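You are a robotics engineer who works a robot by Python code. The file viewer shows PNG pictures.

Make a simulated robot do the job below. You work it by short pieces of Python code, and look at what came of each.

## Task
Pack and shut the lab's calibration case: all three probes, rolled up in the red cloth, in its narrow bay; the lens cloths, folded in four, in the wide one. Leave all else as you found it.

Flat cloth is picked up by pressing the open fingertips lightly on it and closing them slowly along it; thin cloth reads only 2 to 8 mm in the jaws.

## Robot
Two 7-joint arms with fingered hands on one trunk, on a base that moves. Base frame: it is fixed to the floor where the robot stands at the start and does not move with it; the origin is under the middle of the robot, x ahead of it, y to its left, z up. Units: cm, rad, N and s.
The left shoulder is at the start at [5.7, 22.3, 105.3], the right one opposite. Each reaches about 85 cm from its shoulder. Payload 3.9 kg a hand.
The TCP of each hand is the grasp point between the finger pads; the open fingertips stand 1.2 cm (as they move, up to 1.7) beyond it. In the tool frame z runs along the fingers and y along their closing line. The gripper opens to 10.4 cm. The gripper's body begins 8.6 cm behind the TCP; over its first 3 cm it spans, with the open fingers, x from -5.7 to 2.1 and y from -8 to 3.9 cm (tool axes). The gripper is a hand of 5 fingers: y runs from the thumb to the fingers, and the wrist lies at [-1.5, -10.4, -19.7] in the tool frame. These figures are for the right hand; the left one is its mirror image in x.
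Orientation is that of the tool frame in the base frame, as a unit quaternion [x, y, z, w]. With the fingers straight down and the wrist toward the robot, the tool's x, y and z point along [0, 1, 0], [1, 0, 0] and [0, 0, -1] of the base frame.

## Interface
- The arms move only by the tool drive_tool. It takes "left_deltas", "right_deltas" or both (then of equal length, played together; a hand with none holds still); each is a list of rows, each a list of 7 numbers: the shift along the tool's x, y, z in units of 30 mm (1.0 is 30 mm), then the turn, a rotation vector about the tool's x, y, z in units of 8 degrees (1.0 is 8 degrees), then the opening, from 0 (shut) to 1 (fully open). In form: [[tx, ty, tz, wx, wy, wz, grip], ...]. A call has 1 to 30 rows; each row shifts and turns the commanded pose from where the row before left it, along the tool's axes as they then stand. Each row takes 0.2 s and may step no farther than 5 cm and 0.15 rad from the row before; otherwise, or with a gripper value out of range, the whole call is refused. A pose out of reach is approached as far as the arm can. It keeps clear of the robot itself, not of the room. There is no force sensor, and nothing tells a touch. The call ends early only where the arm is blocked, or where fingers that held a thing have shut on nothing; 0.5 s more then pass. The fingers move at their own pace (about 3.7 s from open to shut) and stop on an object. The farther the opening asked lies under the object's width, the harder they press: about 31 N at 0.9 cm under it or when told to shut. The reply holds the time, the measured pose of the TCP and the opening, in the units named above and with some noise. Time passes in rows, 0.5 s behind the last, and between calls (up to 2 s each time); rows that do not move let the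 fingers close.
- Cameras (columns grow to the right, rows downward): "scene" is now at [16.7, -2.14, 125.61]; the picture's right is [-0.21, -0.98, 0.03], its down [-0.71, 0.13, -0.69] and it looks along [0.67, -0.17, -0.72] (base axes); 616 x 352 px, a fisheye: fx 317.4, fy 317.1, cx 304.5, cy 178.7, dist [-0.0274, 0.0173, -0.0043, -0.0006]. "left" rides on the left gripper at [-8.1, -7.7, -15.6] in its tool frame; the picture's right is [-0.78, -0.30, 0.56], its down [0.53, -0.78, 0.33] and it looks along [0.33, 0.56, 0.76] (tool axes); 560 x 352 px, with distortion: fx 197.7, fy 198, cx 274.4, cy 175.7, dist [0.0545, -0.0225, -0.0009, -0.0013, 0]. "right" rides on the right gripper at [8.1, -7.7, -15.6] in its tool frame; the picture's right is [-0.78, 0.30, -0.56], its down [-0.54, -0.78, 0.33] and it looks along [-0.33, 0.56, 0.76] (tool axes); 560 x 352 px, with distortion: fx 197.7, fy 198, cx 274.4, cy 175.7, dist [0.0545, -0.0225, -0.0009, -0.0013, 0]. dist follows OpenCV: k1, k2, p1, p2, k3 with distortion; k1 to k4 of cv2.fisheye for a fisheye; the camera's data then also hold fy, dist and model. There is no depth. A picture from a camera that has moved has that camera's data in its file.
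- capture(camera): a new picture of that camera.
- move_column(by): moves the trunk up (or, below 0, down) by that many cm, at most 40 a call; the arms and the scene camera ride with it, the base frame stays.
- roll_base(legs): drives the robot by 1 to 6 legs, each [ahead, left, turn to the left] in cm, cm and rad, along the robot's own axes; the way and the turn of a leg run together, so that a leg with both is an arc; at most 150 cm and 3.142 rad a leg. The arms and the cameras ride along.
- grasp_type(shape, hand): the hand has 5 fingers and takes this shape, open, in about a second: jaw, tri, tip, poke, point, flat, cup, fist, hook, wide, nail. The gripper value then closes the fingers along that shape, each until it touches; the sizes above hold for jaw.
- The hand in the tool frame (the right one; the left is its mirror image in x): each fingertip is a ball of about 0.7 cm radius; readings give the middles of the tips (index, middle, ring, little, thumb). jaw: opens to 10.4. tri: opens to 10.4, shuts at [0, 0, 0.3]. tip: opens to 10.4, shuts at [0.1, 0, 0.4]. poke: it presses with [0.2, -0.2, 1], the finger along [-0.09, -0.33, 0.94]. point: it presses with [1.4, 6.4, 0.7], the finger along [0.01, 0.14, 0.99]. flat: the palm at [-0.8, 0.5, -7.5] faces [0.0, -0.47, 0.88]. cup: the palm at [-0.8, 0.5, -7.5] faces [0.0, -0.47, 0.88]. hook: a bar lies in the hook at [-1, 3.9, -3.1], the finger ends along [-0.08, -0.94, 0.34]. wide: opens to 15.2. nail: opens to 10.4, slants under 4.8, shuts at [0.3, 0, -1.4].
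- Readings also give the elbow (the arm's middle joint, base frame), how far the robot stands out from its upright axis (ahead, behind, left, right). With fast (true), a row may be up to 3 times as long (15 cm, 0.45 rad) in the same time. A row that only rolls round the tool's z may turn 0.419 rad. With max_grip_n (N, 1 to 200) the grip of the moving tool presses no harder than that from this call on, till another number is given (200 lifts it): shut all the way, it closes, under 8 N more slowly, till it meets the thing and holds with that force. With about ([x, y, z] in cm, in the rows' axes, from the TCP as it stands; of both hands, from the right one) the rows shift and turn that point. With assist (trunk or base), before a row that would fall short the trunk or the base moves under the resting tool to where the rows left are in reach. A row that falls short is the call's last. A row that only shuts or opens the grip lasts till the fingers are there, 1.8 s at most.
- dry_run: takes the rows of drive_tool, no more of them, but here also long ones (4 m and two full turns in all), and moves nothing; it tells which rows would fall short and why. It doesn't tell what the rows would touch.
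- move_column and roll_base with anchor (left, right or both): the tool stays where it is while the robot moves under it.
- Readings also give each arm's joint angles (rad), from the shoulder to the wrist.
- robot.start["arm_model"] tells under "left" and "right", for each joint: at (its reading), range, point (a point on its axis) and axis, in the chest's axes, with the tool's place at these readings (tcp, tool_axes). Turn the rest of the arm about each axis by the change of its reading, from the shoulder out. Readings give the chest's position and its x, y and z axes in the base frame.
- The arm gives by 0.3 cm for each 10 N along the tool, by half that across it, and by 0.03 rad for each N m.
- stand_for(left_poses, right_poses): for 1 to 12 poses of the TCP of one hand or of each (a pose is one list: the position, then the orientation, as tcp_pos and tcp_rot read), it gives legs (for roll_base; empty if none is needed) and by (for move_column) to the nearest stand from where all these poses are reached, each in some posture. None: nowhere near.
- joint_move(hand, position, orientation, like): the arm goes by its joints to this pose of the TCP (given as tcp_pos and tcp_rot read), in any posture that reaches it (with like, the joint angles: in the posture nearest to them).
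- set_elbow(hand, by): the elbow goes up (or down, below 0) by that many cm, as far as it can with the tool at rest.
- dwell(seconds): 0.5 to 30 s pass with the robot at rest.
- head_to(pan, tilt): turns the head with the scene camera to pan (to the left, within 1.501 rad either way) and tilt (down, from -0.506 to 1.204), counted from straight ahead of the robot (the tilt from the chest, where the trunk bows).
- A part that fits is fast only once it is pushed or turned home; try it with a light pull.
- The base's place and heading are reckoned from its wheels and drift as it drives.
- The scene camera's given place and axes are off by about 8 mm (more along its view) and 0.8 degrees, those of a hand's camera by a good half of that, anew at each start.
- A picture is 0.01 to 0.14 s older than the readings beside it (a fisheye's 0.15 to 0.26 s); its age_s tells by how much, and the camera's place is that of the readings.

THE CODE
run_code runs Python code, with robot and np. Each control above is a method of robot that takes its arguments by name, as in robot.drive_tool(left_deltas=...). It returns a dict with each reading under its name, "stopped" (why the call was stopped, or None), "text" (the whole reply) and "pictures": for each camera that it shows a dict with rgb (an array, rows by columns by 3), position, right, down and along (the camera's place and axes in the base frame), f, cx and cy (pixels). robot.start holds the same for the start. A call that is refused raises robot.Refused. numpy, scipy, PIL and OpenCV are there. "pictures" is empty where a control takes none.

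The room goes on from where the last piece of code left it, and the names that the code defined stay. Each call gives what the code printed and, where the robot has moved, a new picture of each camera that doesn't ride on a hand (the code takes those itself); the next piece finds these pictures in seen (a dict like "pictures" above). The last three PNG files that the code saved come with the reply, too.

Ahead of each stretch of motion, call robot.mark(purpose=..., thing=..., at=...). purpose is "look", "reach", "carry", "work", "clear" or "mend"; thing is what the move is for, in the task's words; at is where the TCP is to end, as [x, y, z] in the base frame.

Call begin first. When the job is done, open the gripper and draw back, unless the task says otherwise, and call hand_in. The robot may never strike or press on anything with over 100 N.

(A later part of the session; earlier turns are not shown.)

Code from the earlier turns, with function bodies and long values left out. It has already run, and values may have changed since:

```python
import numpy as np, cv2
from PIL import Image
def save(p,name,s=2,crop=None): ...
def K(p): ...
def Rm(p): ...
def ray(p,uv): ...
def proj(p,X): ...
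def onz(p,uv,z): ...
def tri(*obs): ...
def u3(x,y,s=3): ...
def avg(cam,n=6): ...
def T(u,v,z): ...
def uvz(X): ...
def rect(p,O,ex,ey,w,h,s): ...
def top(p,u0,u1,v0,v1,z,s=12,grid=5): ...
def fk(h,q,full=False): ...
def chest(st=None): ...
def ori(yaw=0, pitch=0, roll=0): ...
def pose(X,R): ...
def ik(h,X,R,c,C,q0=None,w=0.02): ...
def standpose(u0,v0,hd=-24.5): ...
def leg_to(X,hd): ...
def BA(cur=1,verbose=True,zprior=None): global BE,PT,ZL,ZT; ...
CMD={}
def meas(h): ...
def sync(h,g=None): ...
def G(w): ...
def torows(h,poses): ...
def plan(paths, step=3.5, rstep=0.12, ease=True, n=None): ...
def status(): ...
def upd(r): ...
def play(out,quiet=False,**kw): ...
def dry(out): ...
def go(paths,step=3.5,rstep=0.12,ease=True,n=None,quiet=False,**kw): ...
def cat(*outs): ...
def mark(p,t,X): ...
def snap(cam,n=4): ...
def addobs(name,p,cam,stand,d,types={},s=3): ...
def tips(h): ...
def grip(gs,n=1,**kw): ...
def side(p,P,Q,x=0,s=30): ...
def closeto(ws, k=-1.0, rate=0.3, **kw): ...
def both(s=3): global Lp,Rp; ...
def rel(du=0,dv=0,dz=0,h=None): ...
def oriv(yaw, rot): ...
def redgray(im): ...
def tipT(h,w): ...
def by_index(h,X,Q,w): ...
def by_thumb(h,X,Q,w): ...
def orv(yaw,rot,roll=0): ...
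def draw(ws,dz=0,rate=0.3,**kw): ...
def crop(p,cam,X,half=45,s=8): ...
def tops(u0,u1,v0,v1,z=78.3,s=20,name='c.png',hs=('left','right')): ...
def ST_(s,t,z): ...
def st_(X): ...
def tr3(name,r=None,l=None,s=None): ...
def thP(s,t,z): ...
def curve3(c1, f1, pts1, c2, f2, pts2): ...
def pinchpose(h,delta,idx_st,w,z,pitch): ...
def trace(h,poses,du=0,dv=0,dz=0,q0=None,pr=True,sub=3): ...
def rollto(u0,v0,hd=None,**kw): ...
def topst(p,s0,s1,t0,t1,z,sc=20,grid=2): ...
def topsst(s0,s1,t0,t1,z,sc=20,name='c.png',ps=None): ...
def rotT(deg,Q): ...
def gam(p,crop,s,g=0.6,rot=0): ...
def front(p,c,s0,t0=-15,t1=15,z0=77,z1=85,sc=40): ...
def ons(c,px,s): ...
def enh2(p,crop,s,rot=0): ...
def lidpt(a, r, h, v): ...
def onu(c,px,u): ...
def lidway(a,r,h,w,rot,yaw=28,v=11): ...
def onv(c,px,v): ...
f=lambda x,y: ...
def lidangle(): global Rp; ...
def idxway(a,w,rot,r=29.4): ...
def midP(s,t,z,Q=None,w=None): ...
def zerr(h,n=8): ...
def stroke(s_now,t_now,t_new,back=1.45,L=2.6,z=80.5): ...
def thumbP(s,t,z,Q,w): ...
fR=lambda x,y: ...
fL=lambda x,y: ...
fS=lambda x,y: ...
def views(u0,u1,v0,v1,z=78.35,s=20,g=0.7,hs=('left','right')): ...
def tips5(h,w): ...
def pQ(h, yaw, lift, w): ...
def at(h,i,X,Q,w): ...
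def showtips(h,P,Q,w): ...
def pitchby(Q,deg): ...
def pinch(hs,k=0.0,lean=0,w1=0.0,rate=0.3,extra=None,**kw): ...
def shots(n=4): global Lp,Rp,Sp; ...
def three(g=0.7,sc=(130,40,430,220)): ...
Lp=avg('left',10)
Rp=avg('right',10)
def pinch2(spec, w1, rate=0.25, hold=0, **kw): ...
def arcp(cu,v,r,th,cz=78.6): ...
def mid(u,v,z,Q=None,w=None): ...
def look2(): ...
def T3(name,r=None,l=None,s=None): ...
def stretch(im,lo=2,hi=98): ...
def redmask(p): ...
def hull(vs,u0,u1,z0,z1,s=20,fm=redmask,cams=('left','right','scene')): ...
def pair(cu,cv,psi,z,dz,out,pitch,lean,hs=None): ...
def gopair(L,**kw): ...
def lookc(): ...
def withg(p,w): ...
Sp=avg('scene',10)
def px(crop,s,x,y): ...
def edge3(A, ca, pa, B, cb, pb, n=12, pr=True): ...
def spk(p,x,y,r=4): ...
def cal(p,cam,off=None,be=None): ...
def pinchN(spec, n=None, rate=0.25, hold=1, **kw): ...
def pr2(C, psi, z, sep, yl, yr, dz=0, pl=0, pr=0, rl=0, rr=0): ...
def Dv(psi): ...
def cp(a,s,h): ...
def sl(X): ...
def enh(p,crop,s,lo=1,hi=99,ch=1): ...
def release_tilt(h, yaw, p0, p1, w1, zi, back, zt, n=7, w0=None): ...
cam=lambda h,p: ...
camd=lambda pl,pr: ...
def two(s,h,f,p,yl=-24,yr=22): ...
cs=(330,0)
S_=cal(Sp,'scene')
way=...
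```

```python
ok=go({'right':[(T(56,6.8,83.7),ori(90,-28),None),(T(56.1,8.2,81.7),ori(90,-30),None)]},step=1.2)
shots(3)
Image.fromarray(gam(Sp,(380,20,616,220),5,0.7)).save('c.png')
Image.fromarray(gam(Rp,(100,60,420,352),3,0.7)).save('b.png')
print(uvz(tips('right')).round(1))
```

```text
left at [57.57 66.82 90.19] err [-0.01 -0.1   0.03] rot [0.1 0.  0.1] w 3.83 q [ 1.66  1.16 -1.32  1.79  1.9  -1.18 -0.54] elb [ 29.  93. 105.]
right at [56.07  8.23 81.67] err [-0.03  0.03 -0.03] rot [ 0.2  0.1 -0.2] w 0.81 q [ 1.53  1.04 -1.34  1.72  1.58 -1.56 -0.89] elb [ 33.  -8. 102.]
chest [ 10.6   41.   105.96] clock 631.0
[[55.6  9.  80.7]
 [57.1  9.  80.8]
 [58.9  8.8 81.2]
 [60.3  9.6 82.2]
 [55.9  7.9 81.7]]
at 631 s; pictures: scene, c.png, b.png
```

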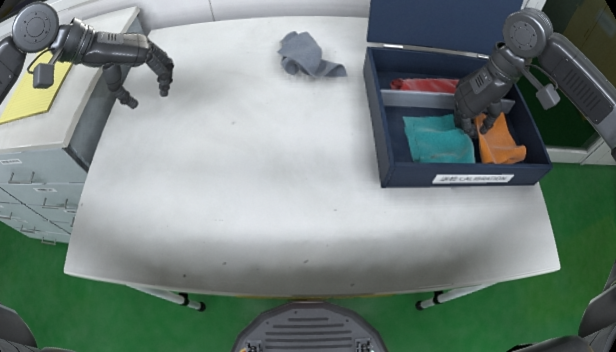

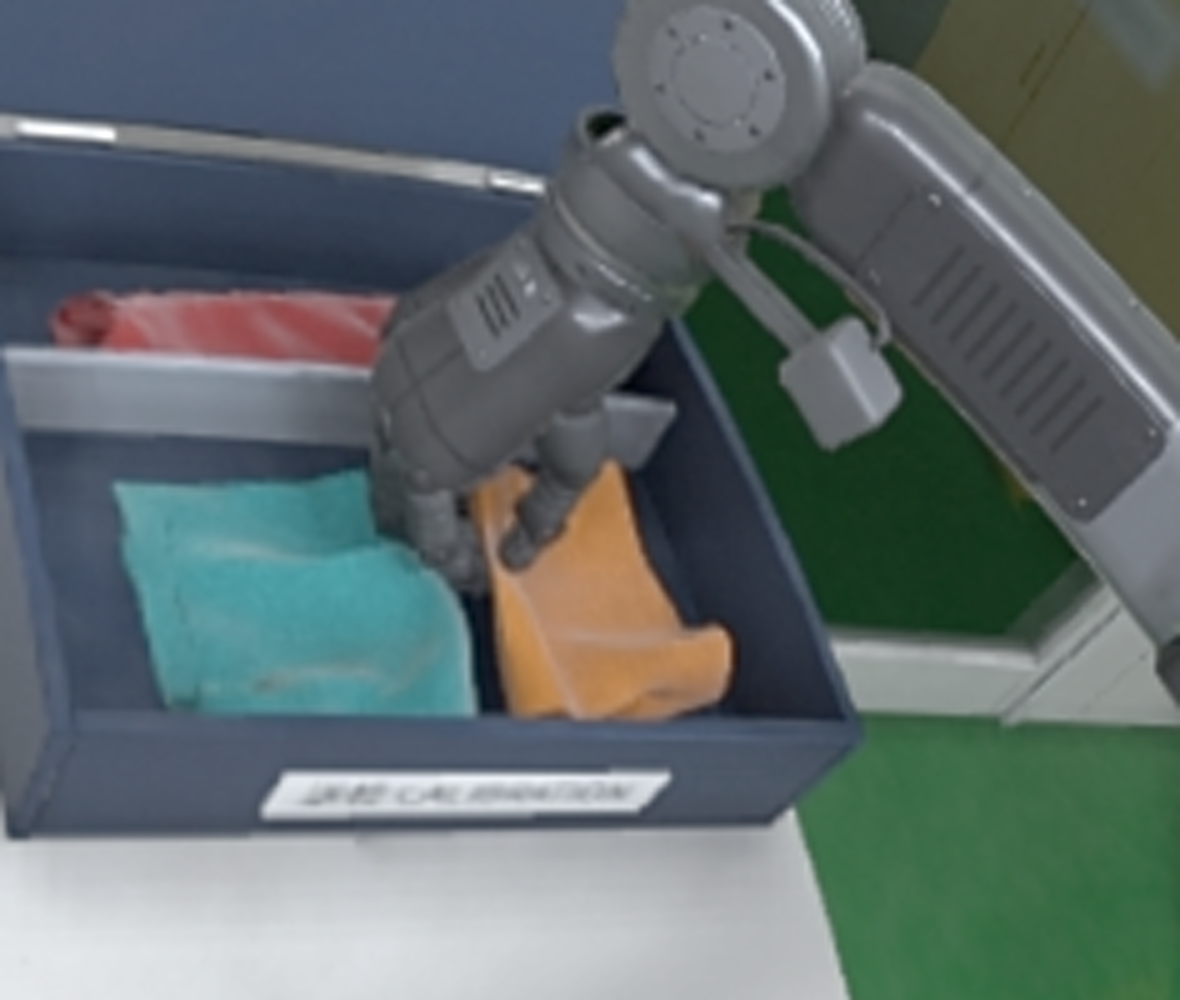

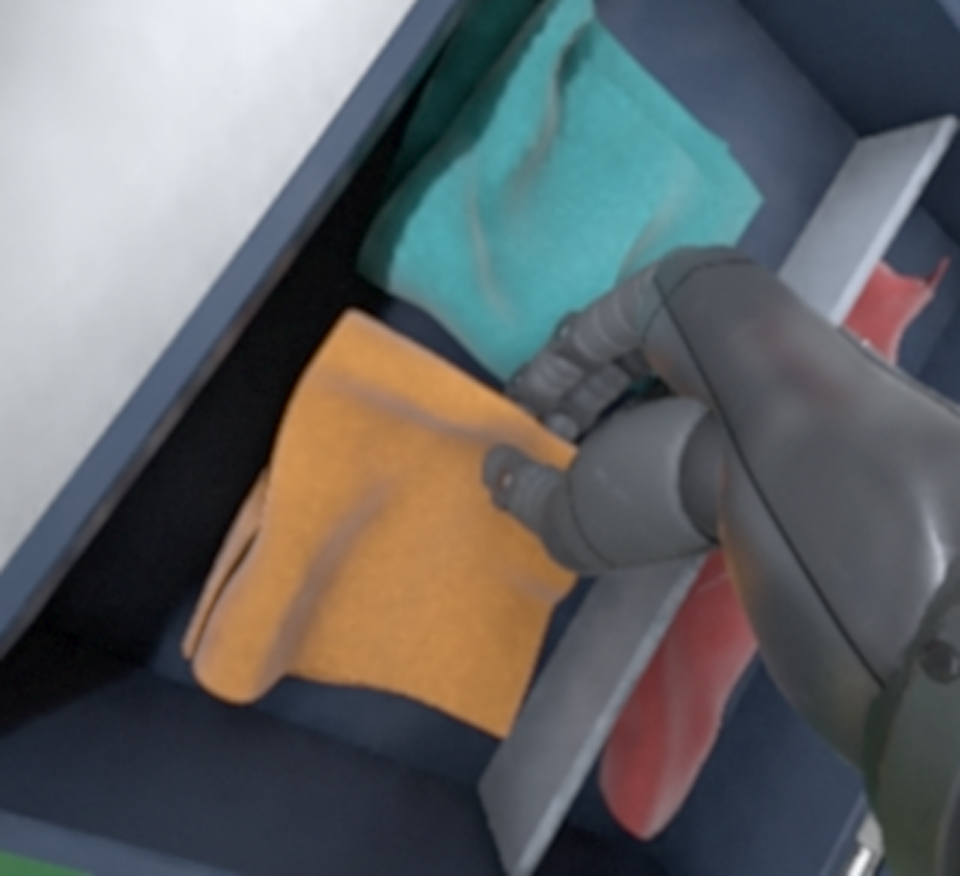

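```python
mark('clear','orange lens cloth',T(56,10,84))
P,R,g=CMD['right']; Xt=P+R@tips5('right',0.6)[4]
rows=[]
n=8
for i in range(1,n+1):
    f=i/n; w=0.8+(3.8-0.8)*f; Q=ori(90,-30+31*min(1,f*1.25))
    X=Xt+T(0,0.3*f,0.55*f)
    rows.append((at('right',4,X,Q,w),Q,G(w)))
for r_ in rows: showtips('right',r_[0],r_[1],r_[2]*10.4)
ok=play({'right':rows+[rows[-1]]})
shots(3)
Image.fromarray(gam(Sp,(380,20,616,220),5,0.7)).save('c.png')
Image.fromarray(gam(Rp,(100,60,420,352),3,0.7)).save('b.png')
print(uvz(tips('right')).round(1))
```

```text
right [56.1   8.52 81.74] [[55.5, 9.5, 80.8], [57.2, 9.5, 80.8], [58.8, 9.7, 81.1], [60.3, 10.5, 82.1], [56.1, 7.2, 82.1]]
right [56.1   8.76 81.86] [[55.5, 10.0, 81.0], [57.2, 10.0, 81.0], [58.8, 10.2, 81.3], [60.3, 10.8, 82.4], [56.1, 7.2, 82.1]]
right [56.1   8.99 82.01] [[55.5, 10.5, 81.2], [57.2, 10.5, 81.2], [58.8, 10.6, 81.5], [60.3, 11.2, 82.6], [56.1, 7.2, 82.2]]
right [56.1   9.22 82.19] [[55.5, 11.0, 81.5], [57.2, 11.0, 81.5], [58.8, 11.1, 81.8], [60.3, 11.6, 83.0], [56.1, 7.3, 82.3]]
right [56.1   9.45 82.41] [[55.5, 11.4, 81.8], [57.2, 11.5, 81.8], [58.8, 11.5, 82.1], [60.3, 11.9, 83.4], [56.1, 7.3, 82.3]]
right [56.1   9.66 82.65] [[55.5, 11.9, 82.2], [57.2, 11.9, 82.2], [58.8, 11.9, 82.6], [60.3, 12.2, 83.8], [56.1, 7.3, 82.4]]
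right [56.1   9.87 82.8 ] [[55.5, 12.3, 82.4], [57.2, 12.3, 82.4], [58.8, 12.3, 82.8], [60.3, 12.6, 84.0], [56.1, 7.4, 82.5]]
right [56.1  10.1  82.87] [[55.5, 12.7, 82.5], [57.2, 12.7, 82.5], [58.8, 12.7, 82.9], [60.3, 13.0, 84.1], [56.1, 7.4, 82.5]]
left at [57.57 66.81 90.19] err [-0.01 -0.12  0.03] rot [0.1 0.  0.1] w 3.83 q [ 1.66  1.16 -1.32  1.79  1.9  -1.18 -0.54] elb [ 29.  93. 105.]
right at [56.06 10.07 82.87] err [-0.04 -0.02 -0.  ] rot [0.1 0.2 0. ] w 3.61 q [ 1.37  1.16 -1.17  1.58  2.05 -1.39 -1.22] elb [ 29. -10. 101.]
chest [ 10.58  40.98 105.97] clock 633.0
[[55.5 12.7 82.5]
 [57.1 12.6 82.5]
 [58.7 12.8 82.8]
 [60.4 12.8 84.1]
 [56.2  7.4 82.5]]
at 633 s; pictures: scene, c.png, b.png
```

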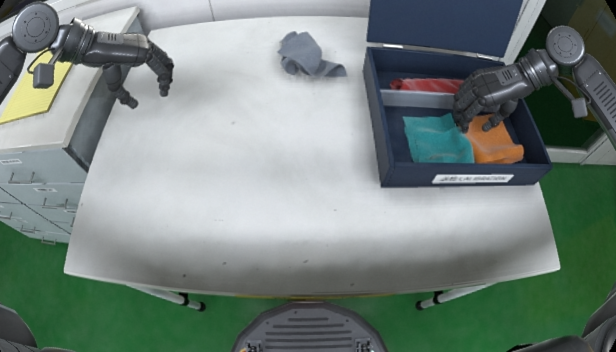

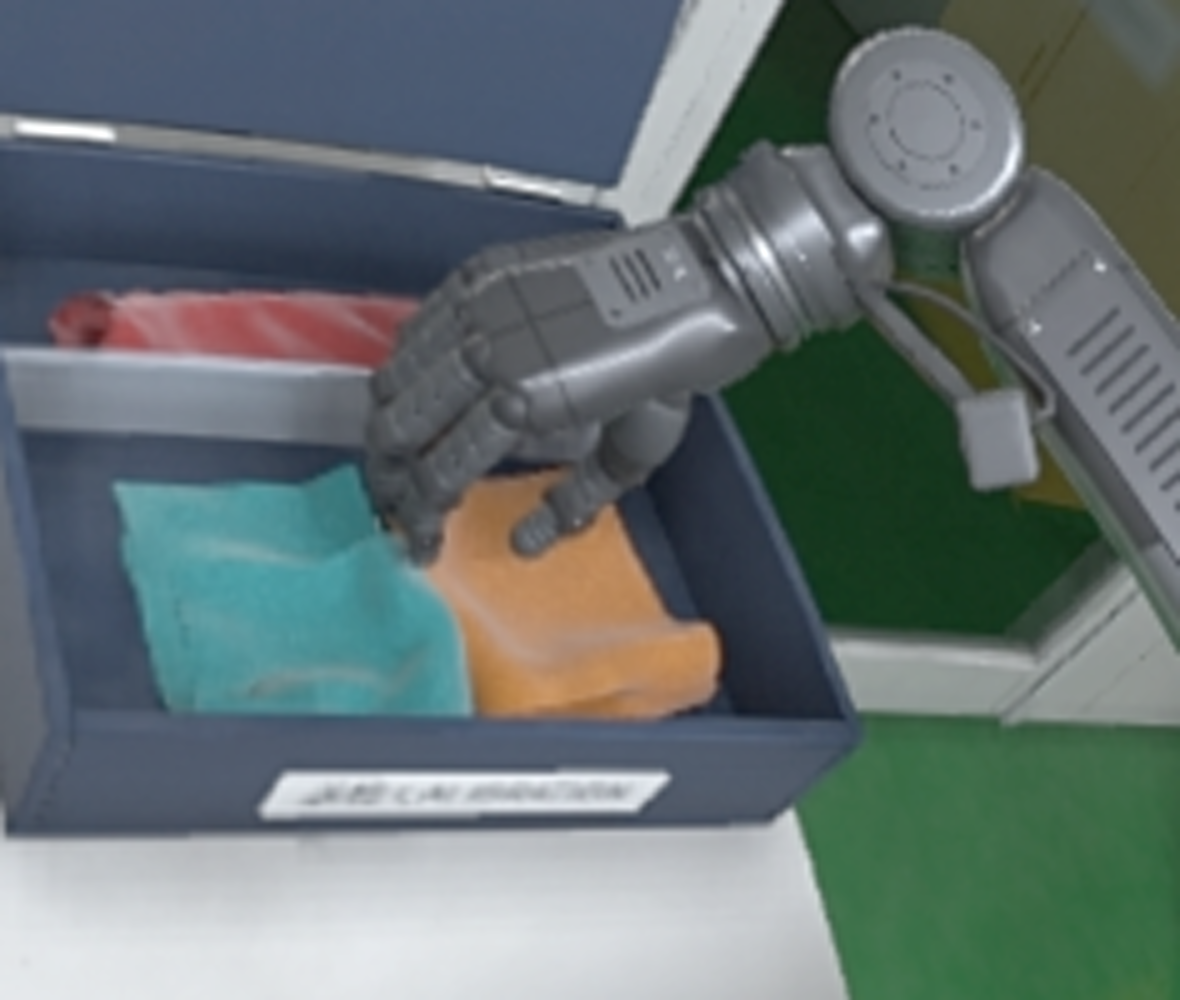

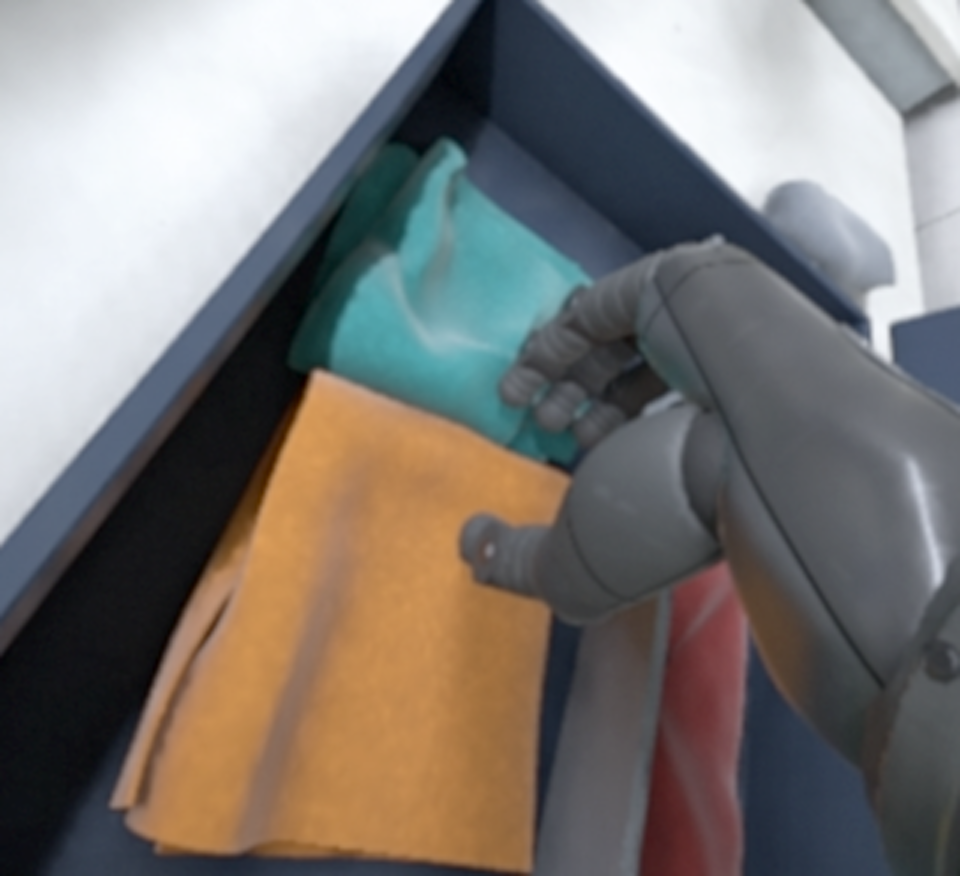

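```python
shots(5)
cr=(150,260,290,352); cs=(465,115,535,170)
Image.fromarray(gam(Rp,(120,160,310,352),6,0.7)).save('b.png')
Image.fromarray(gam(Sp,cs,14,0.7)).save('c.png')
```

```text
at 633 s; pictures: b.png, c.png
```

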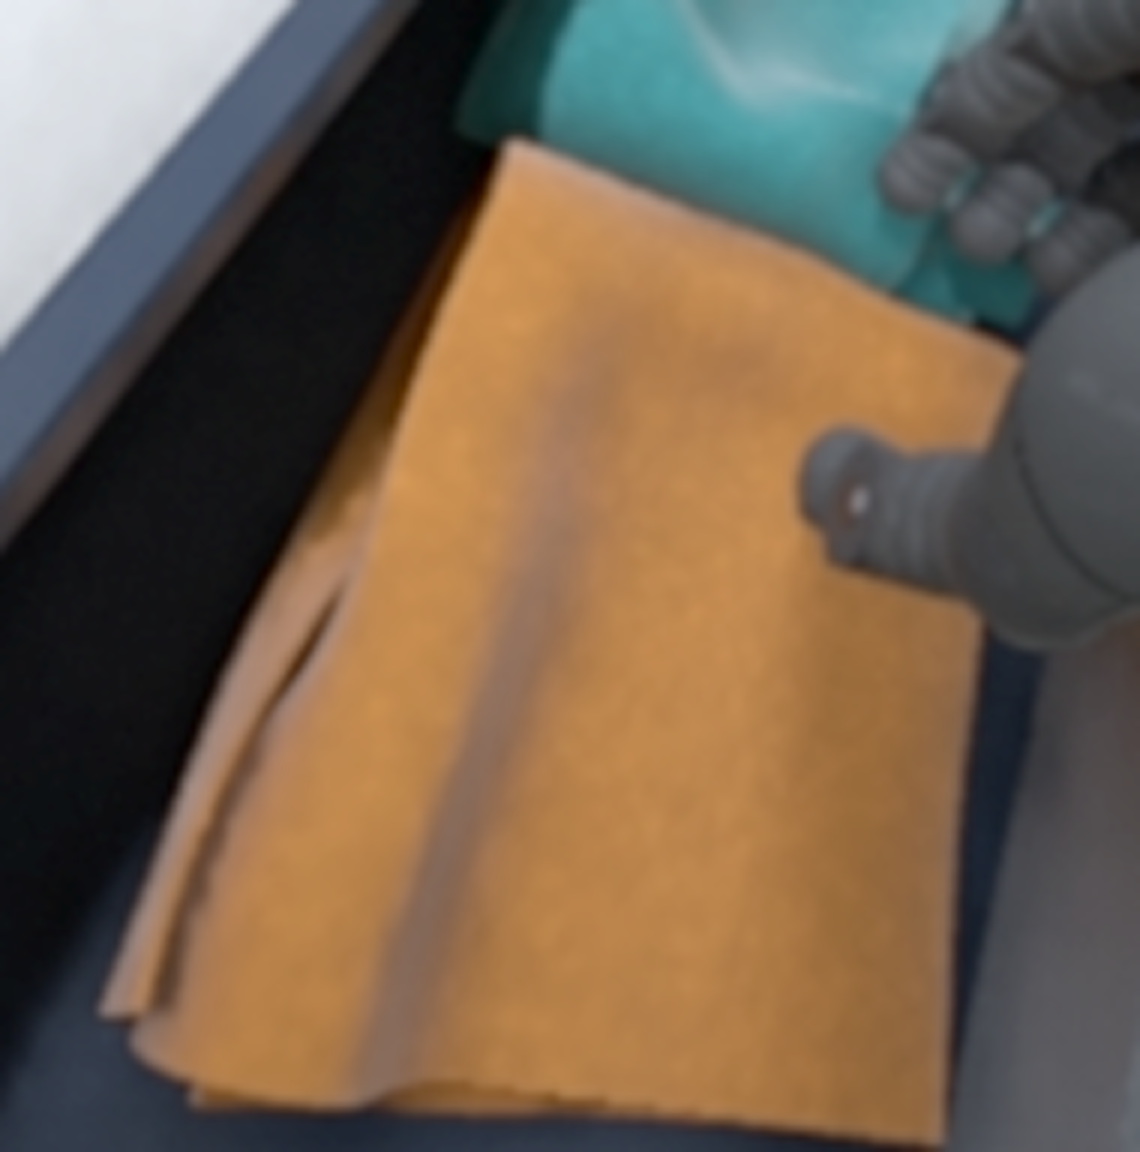

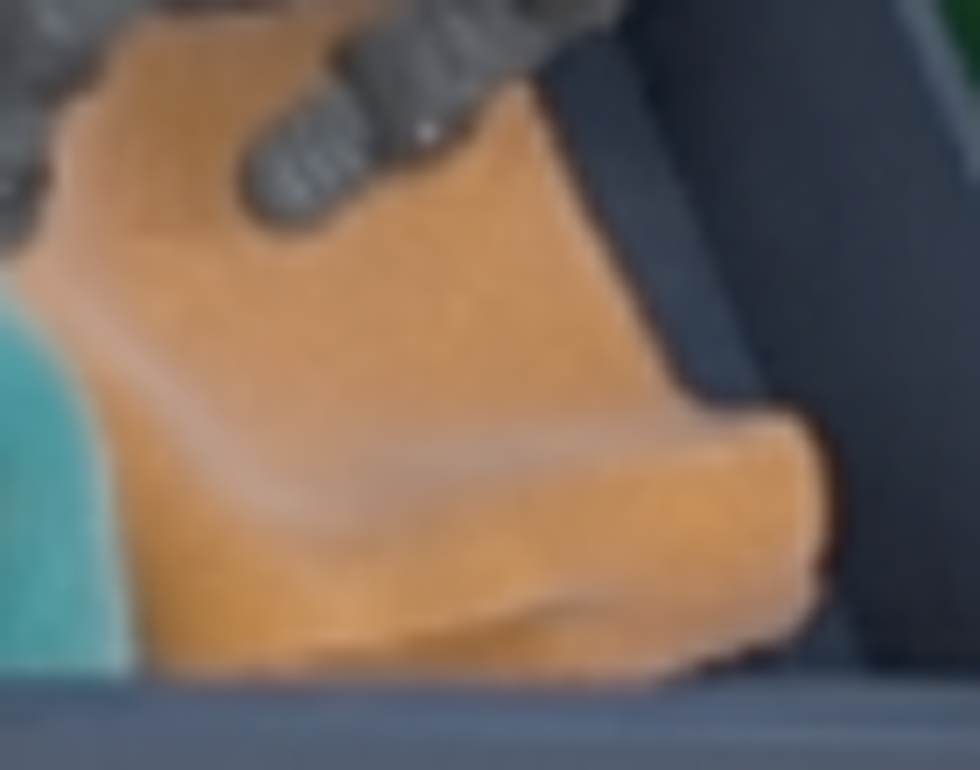

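```python
cr=(120,160); cs=(465,115)
T3('hump top end',r=px(cr,6,290,1105),s=px(cs,14,805,430))
T3('hump top end b',r=px(cr,6,240,1098),s=px(cs,14,825,480))
T3('near corner',r=px(cr,6,108,1012),s=px(cs,14,815,610))
T3('far corner',r=px(cr,6,940,1140),s=px(cs,14,525,80))
for z in(79.2,80,81,82):
    print(z,[uvz(onz(cal(Rp,'right'),px(cr,6,*q),z)).round(1).tolist() for q in((512,142),(108,1012),(940,1140),(290,1105),(420,370))])
```

```text
hump top end [52.74 -1.18 81.69] [0.3, 0.1]
hump top end b [52.14 -1.31 81.54] [2.7, 0.7]
near corner [50.63 -1.08 80.55] [3.3, 0.9]
far corner [60.91  0.04 80.59] [11.8, 4.7]
79.2 [[49.7, 10.8, 79.2], [51.0, -1.2, 79.2], [63.2, -0.1, 79.2], [53.5, -1.6, 79.2], [50.3, 6.8, 79.2]]
80 [[49.6, 10.4, 80.0], [50.9, -1.1, 80.0], [62.6, 0.0, 80.0], [53.2, -1.4, 80.0], [50.2, 6.5, 80.0]]
81 [[49.5, 10.0, 81.0], [50.7, -0.9, 81.0], [61.8, 0.1, 81.0], [52.9, -1.3, 81.0], [50.1, 6.3, 81.0]]
82 [[49.4, 9.5, 82.0], [50.5, -0.8, 82.0], [61.1, 0.2, 82.0], [52.7, -1.1, 82.0], [50.0, 6.0, 82.0]]
at 633 s; pictures: none, as the robot has not moved
```

```python
w=3.6; Q=pQ('right',90,0,w)
def Pidx(u,v,z): return at('right',0,T(u,v,z),Q,w)
mark('work','orange lens cloth',Pidx(50.6,5.8,80.3))
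way=[(Pidx(54.3,8.5,83.0),Q,G(w)),(Pidx(53.6,6.0,82.0),Q,G(w)),(Pidx(53.0,5.7,80.45),Q,G(w))]
for p in way: showtips('right',p[0],Q,w)
ok=go({'right':way},step=1.5,quiet=True)
ok=go({'right':[(Pidx(51.8,5.7,80.25),Q,G(w)),(Pidx(50.4,5.7,80.25),Q,G(w))]},step=0.5,ease=False)
shots(3)
Image.fromarray(gam(Sp,(380,20,616,220),5,0.7)).save('c.png')
Image.fromarray(gam(Rp,(100,60,420,352),3,0.7)).save('b.png')
print(uvz(tips('right')).round(1))
```

```text
right [54.9   5.99 83.34] [[54.3, 8.5, 83.0], [56.0, 8.5, 83.0], [57.6, 8.5, 83.4], [59.1, 8.8, 84.6], [54.9, 3.4, 83.0]]
right [54.2   3.49 82.34] [[53.6, 6.0, 82.0], [55.3, 6.0, 82.0], [57.0, 6.0, 82.4], [58.4, 6.3, 83.6], [54.2, 0.9, 82.0]]
right [53.6   3.19 80.79] [[53.0, 5.7, 80.4], [54.7, 5.7, 80.5], [56.4, 5.7, 80.8], [57.8, 6.0, 82.1], [53.6, 0.6, 80.4]]
left at [57.55 66.79 90.2 ] err [-0.03 -0.13  0.04] rot [0.1 0.  0.1] w 3.83 q [ 1.66  1.16 -1.32  1.79  1.9  -1.18 -0.54] elb [ 29.  93. 105.]
right at [51.04  3.2  80.6 ] err [0.04 0.01 0.01] rot [0.3 0.1 0.1] w 3.56 q [ 1.26  1.36 -1.18  1.61  2.14 -1.38 -1.42] elb [ 23. -13. 102.]
chest [ 10.53  40.97 105.97] clock 636.3
[[50.5  5.7 80.3]
 [52.1  5.8 80.2]
 [53.8  5.8 80.6]
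 [55.4  5.9 81.9]
 [51.   0.6 80.3]]
at 636 s; pictures: scene, c.png, b.png
```

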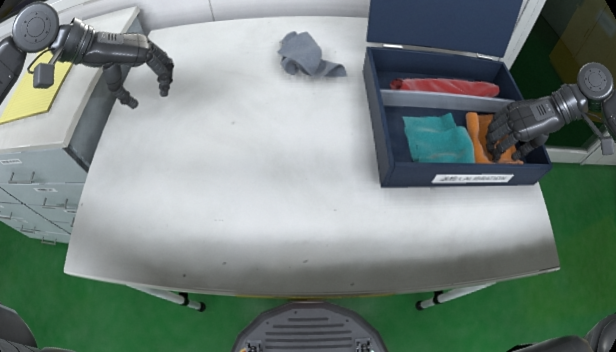

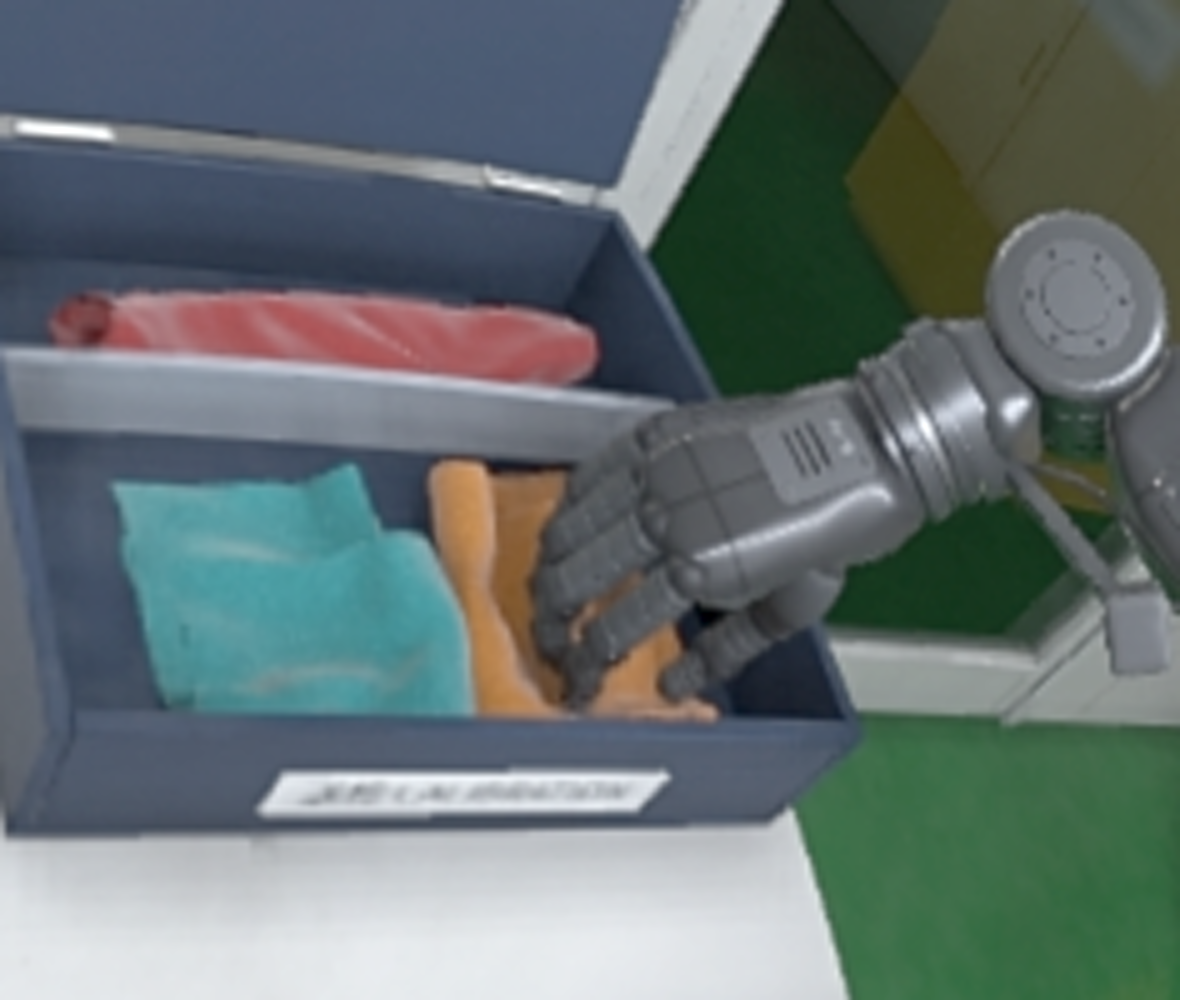

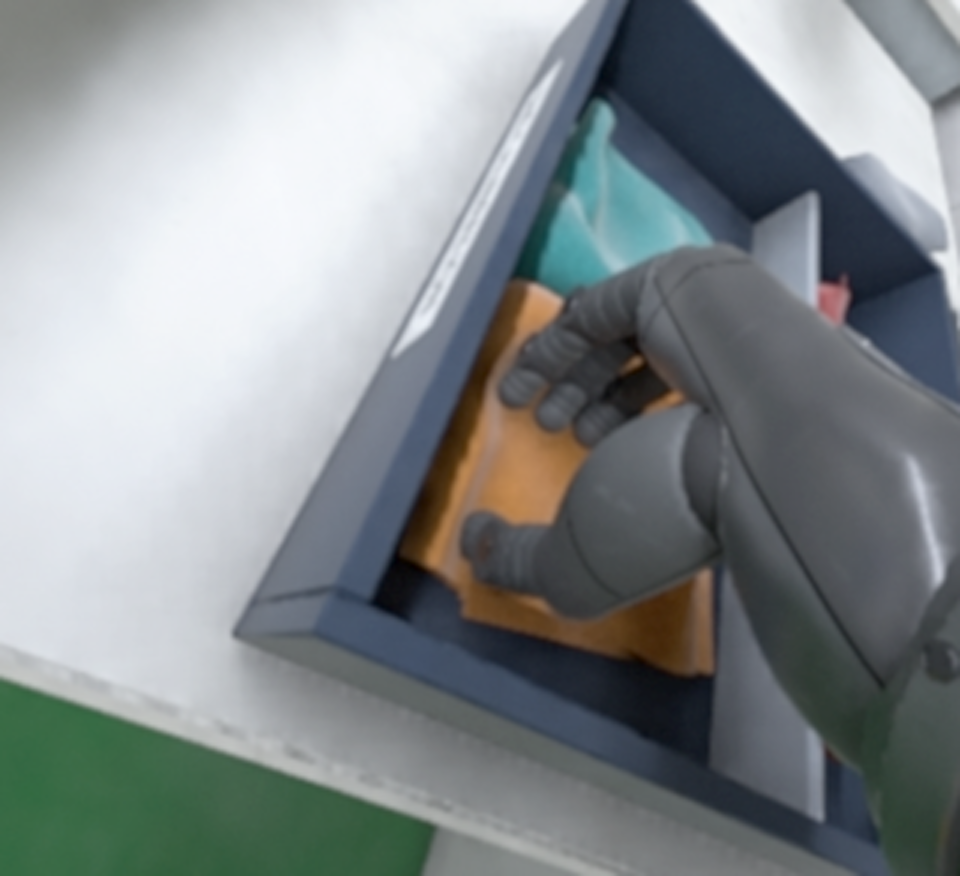

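```python
mark('work','orange lens cloth',Pidx(56,8.6,80.5))
ok=go({'right':[(Pidx(50.7,5.7,81.8),Q,G(w)),(Pidx(53,6.8,84.0),Q,G(w)),(Pidx(55.8,7.8,84.4),Q,G(w))]},step=1.6)
shots(4)
Image.fromarray(gam(Sp,(380,20,616,220),5,0.7)).save('c.png')
Image.fromarray(gam(Rp,(100,60,420,352),3,0.7)).save('b.png')
```

```text
left at [57.57 66.8  90.2 ] err [-0.01 -0.12  0.04] rot [0.1 0.  0.1] w 3.83 q [ 1.66  1.16 -1.32  1.79  1.9  -1.18 -0.54] elb [ 29.  93. 105.]
right at [56.46  5.21 84.7 ] err [ 0.06 -0.08 -0.04] rot [0.2 0.2 0.1] w 3.56 q [ 1.42  1.19 -1.18  1.45  2.1  -1.5  -1.33] elb [ 28. -11. 102.]
chest [ 10.62  40.96 105.87] clock 638.6
at 639 s; pictures: scene, c.png, b.png
```

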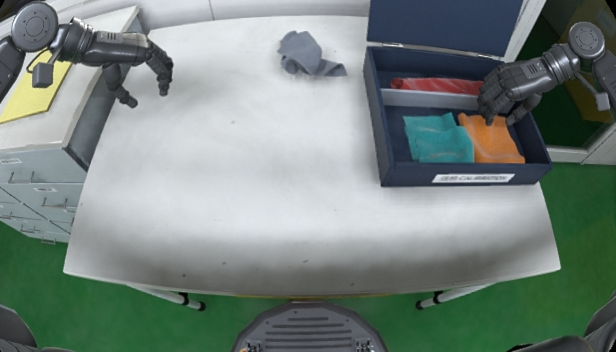

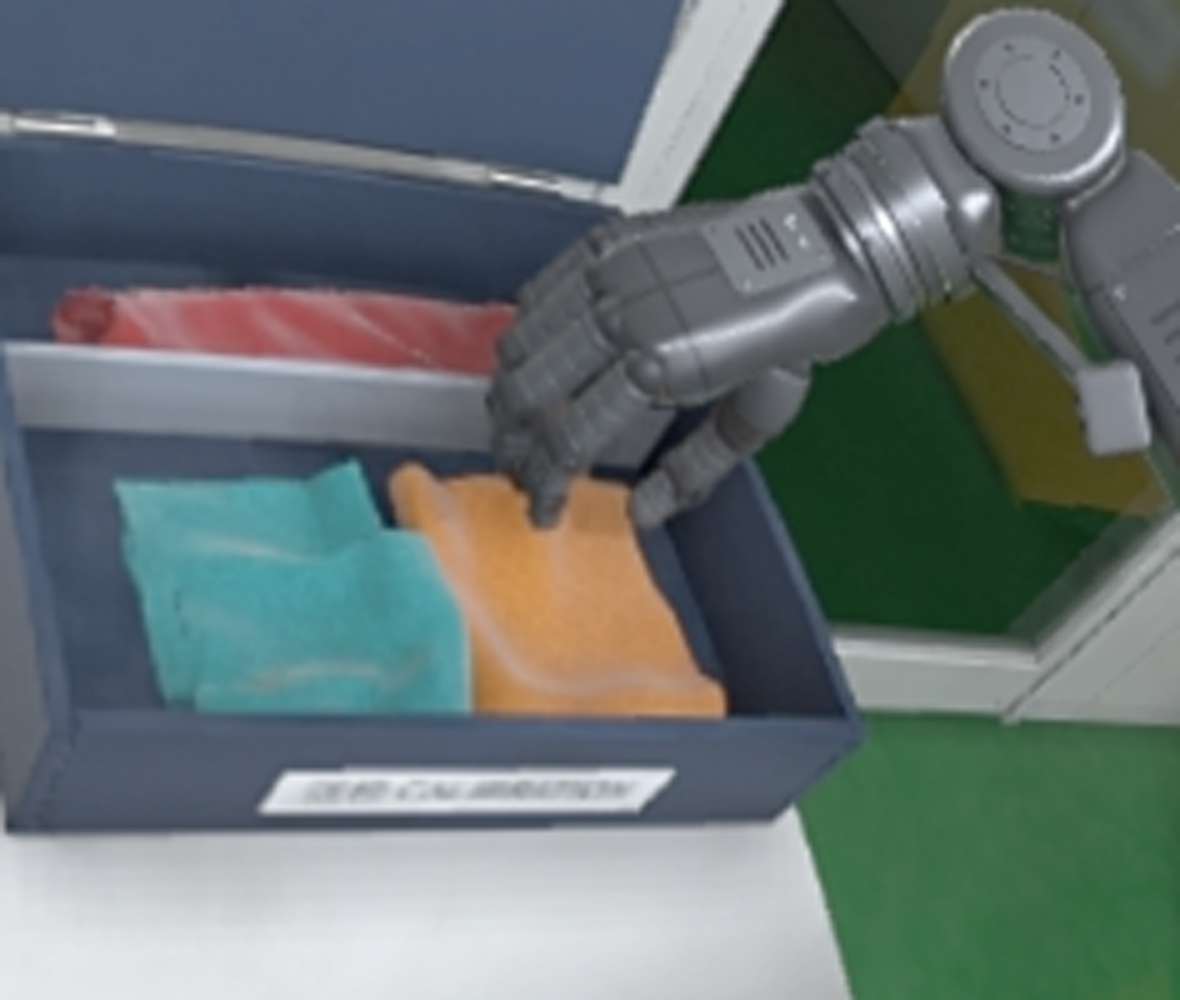

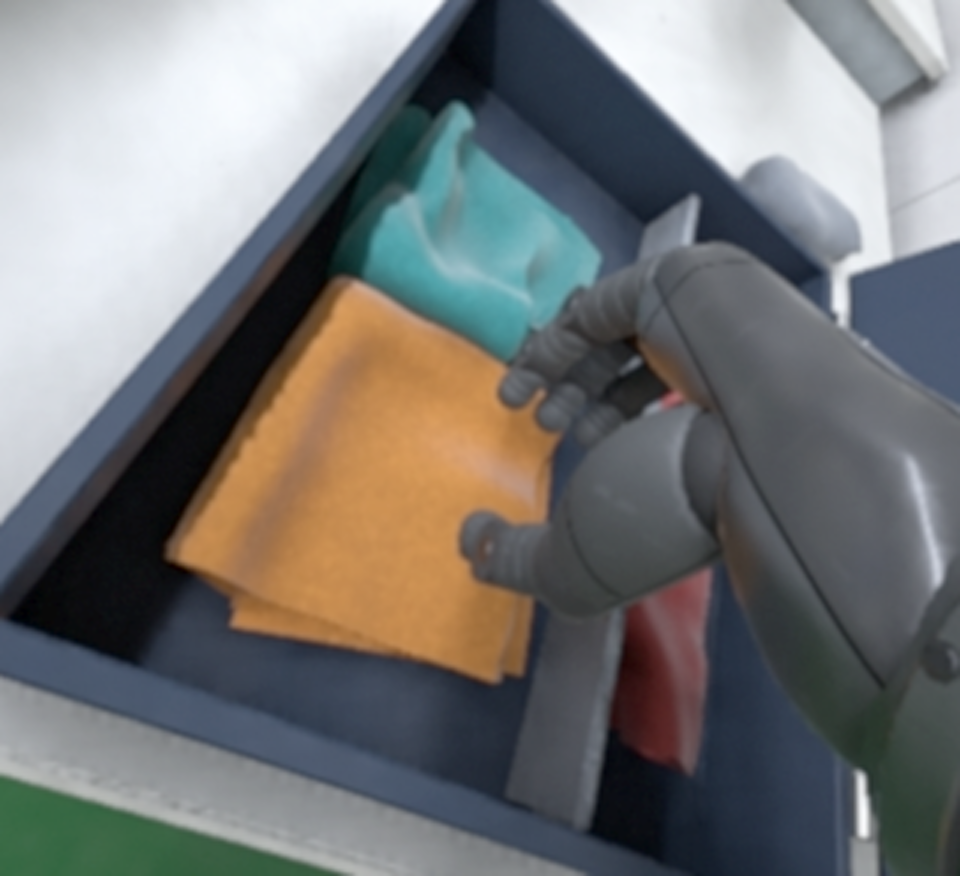

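```python
shots(8)
def gamc(p,crop,s,lo=None,hi=None):
    im=p['rgb'][crop[1]:crop[3],crop[0]:crop[2]].astype(float)
    lo=np.percentile(im,0.5) if lo is None else lo; hi=np.percentile(im,70) if hi is None else hi
    im=np.clip((im-lo)/(hi-lo),0,1)**0.8*255
    return cv2.resize(im.astype(np.uint8),None,fx=s,fy=s,interpolation=cv2.INTER_CUBIC)
Image.fromarray(gamc(Sp,(265,20,360,95),12)).save('c.png')
print(proj(cal(Lp,'left'),T(79,40,80)))
Image.fromarray(gamc(Lp,(205,60,305,160),10)).save('a.png')
```

```text
[233.34 114.5 ]
at 639 s; pictures: c.png, a.png
```

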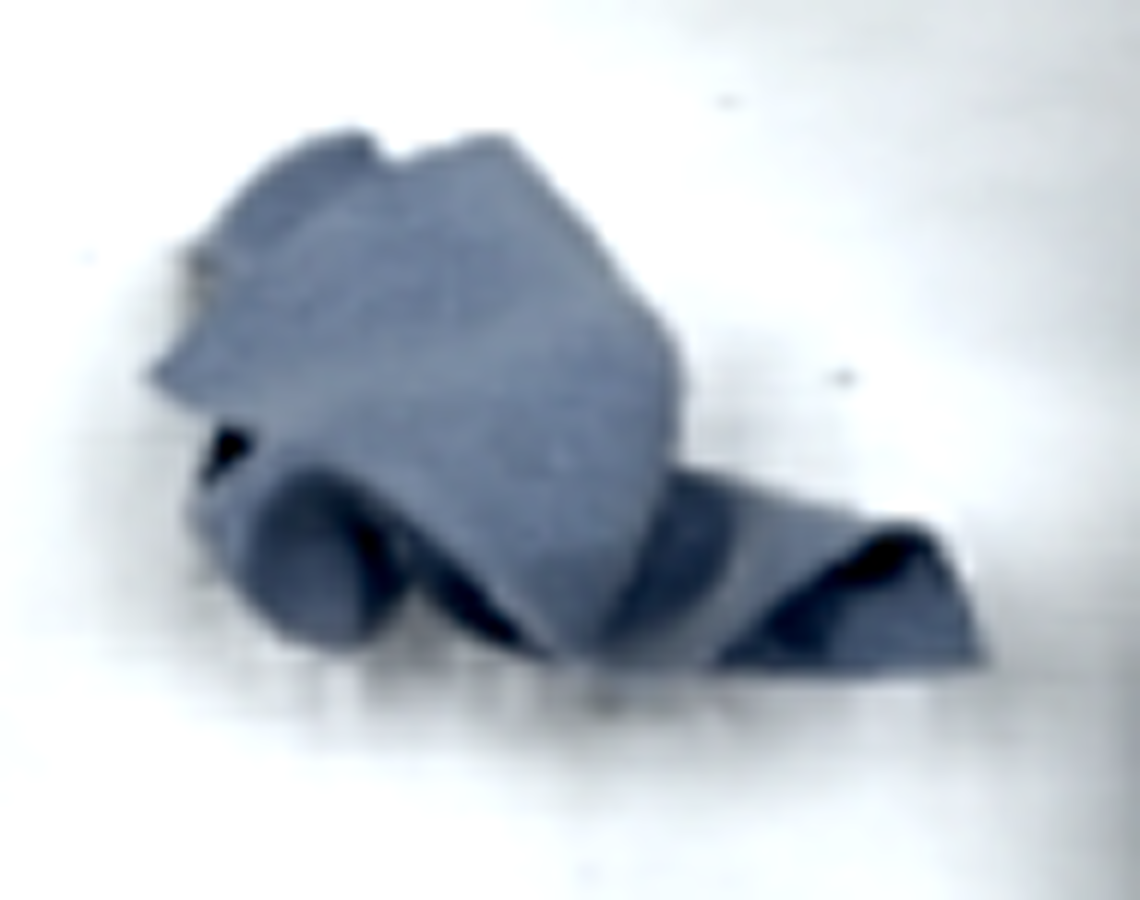

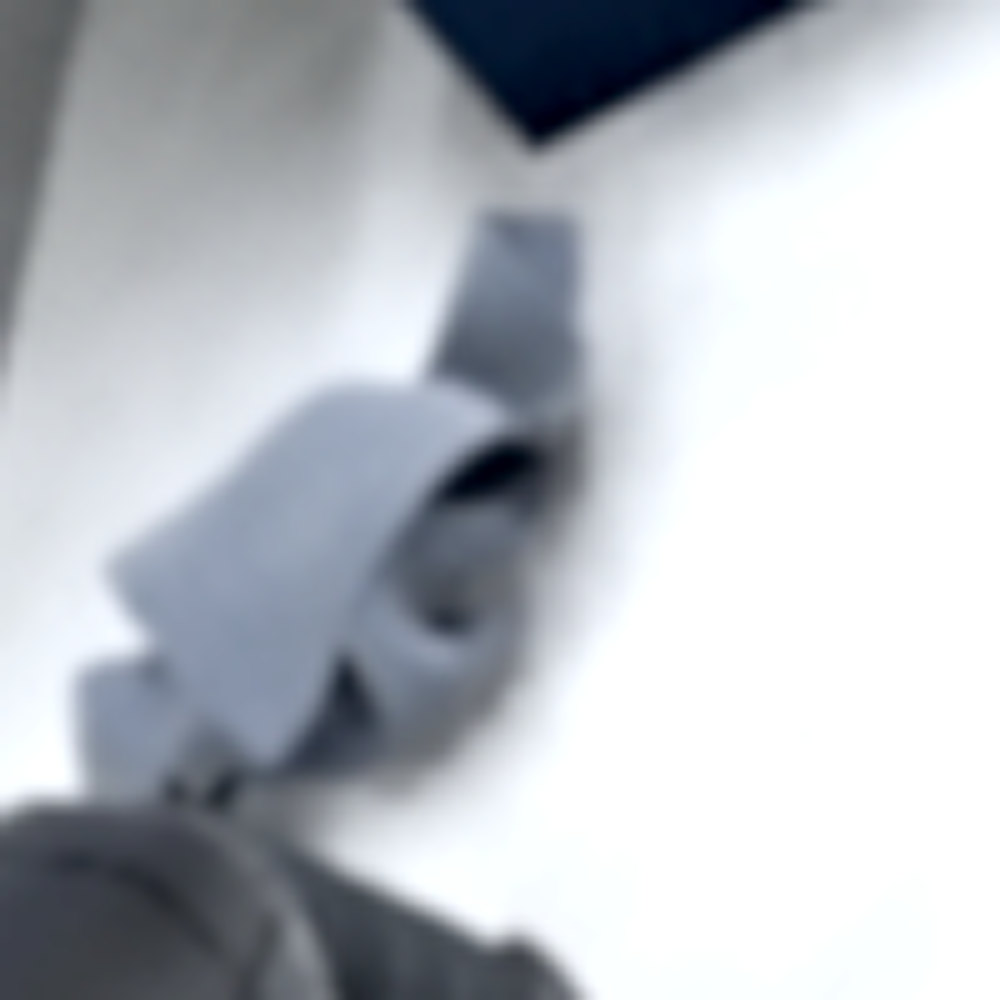

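```python
cs=(265,20); cl=(205,60)
A_=T3('A',l=px(cl,10,265,768),s=px(cs,12,150,378))
B_=T3('B',l=px(cl,10,108,570),s=px(cs,12,505,135))
C_=T3('C',l=px(cl,10,580,212),s=px(cs,12,990,665))
T3('cone top',l=px(cl,10,482,214),s=px(cs,12,915,522))
T3('far lobe',l=px(cl,10,80,668),s=px(cs,12,362,132))
T3('notch',l=px(cl,10,155,648),s=px(cs,12,395,165))
T3('flap foot',l=px(cl,10,545,432),s=px(cs,12,570,655))
T3('flap edge mid',l=px(cl,10,385,575),s=px(cs,12,350,470))
T3('flap right',l=px(cl,10,345,385),s=px(cs,12,680,360))
```

```text
A [77.71 46.88 80.71] [0.2, 0.2]
B [83.07 40.45 82.09] [0.4, 0.4]
C [71.75 32.29 78.79] [0.1, 0.1]
cone top [72.91 33.65 80.97] [0.3, 0.3]
far lobe [83.44 43.11 82.03] [0.2, 0.2]
notch [82.2  42.5  81.53] [2.3, 2.2]
flap foot [71.32 39.53 79.54] [0.6, 0.6]
flap edge mid [74.31 43.24 81.13] [0.0, 0.0]
flap right [76.25 37.52 81.67] [1.2, 1.2]
at 639 s; pictures: none, as the robot has not moved
```

```python
c_now,C_now=chest()
wl=[(T(62,70,91),ori(-65,6),G(3.8)),(T(69,60,89),ori(-65,16),G(3.8)),(T(74.8,52.5,85.5),ori(-65,24),G(3.8))]
wr=[(T(56.8,8,91),ori(88,0),G(3.6)),(T(59.5,20,94),ori(70,4),G(3.8)),(T(64,31,92.5),ori(50,12),G(4))]
print(trace('left',[tuple(CMD['left'][:2])]+[w[:2] for w in wl]+[(T(77.6,45.8,80.6),ori(-65,35))],pr=True))
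print(trace('right',[tuple(CMD['right'][:2])]+[w[:2] for w in wr],pr=False))
print([camd(a,b) for a,b in zip(wl,wr)])
mark('reach','grey lens cloth',T(77.6,45.8,80.6))
ok=go({'left':wl,'right':wr},step=3.2)
shots(8)
for p,c,n in((Lp,'left','a'),(Rp,'right','b')):
    q=proj(cal(p,c),T(78,42,80)); print(c,q)
    cr=(int(q[0])-70,int(q[1])-70,int(q[0])+70,int(q[1])+70); print(cr)
    cr=tuple(max(0,x) for x in cr)
    Image.fromarray(gamc(p,cr,8)).save(n+'.png')
```

```text
left [58. 67. 90.] [ 1.66  1.16 -1.32  1.79  1.9  -1.18 -0.54] err 0.00
   left [62. 70. 91.] [ 1.62  1.12 -1.28  1.55  2.02 -1.19 -0.77] err 0.00
   left [69. 60. 89.] [ 1.54  0.87 -1.27  1.4   2.03 -0.98 -0.79] err 0.00
   left [75. 52. 86.] [ 1.44  0.62 -1.22  1.15  2.08 -0.85 -0.95] err 0.00
   left [78. 46. 81.] [ 1.28  0.41 -1.07  0.93  2.19 -0.77 -1.26] err 0.00
(np.float64(0.0), np.float64(0.67))
(np.float64(0.0), np.float64(0.45))
[74.4, 53.7, 36.3]
left at [74.85 52.4  85.5 ] err [ 0.05 -0.1   0.  ] rot [ 0.4 -0.1 -0.2] w 3.68 q [ 1.45  0.62 -1.22  1.16  2.07 -0.85 -0.95] elb [41. 81. 98.]
right at [64.05 31.01 92.49] err [ 0.05  0.01 -0.01] rot [ 0.4 -0.1  0.1] w 3.87 q [ 1.6   0.85 -1.26  1.84  1.44 -0.94  0.13] elb [ 38.  -4. 103.]
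chest [ 10.67  40.99 106.08] clock 641.5
left [303.8  174.55]
(233, 104, 373, 244)
right [262.81 174.03]
(192, 104, 332, 244)
at 641 s; pictures: scene, a.png, b.png
```

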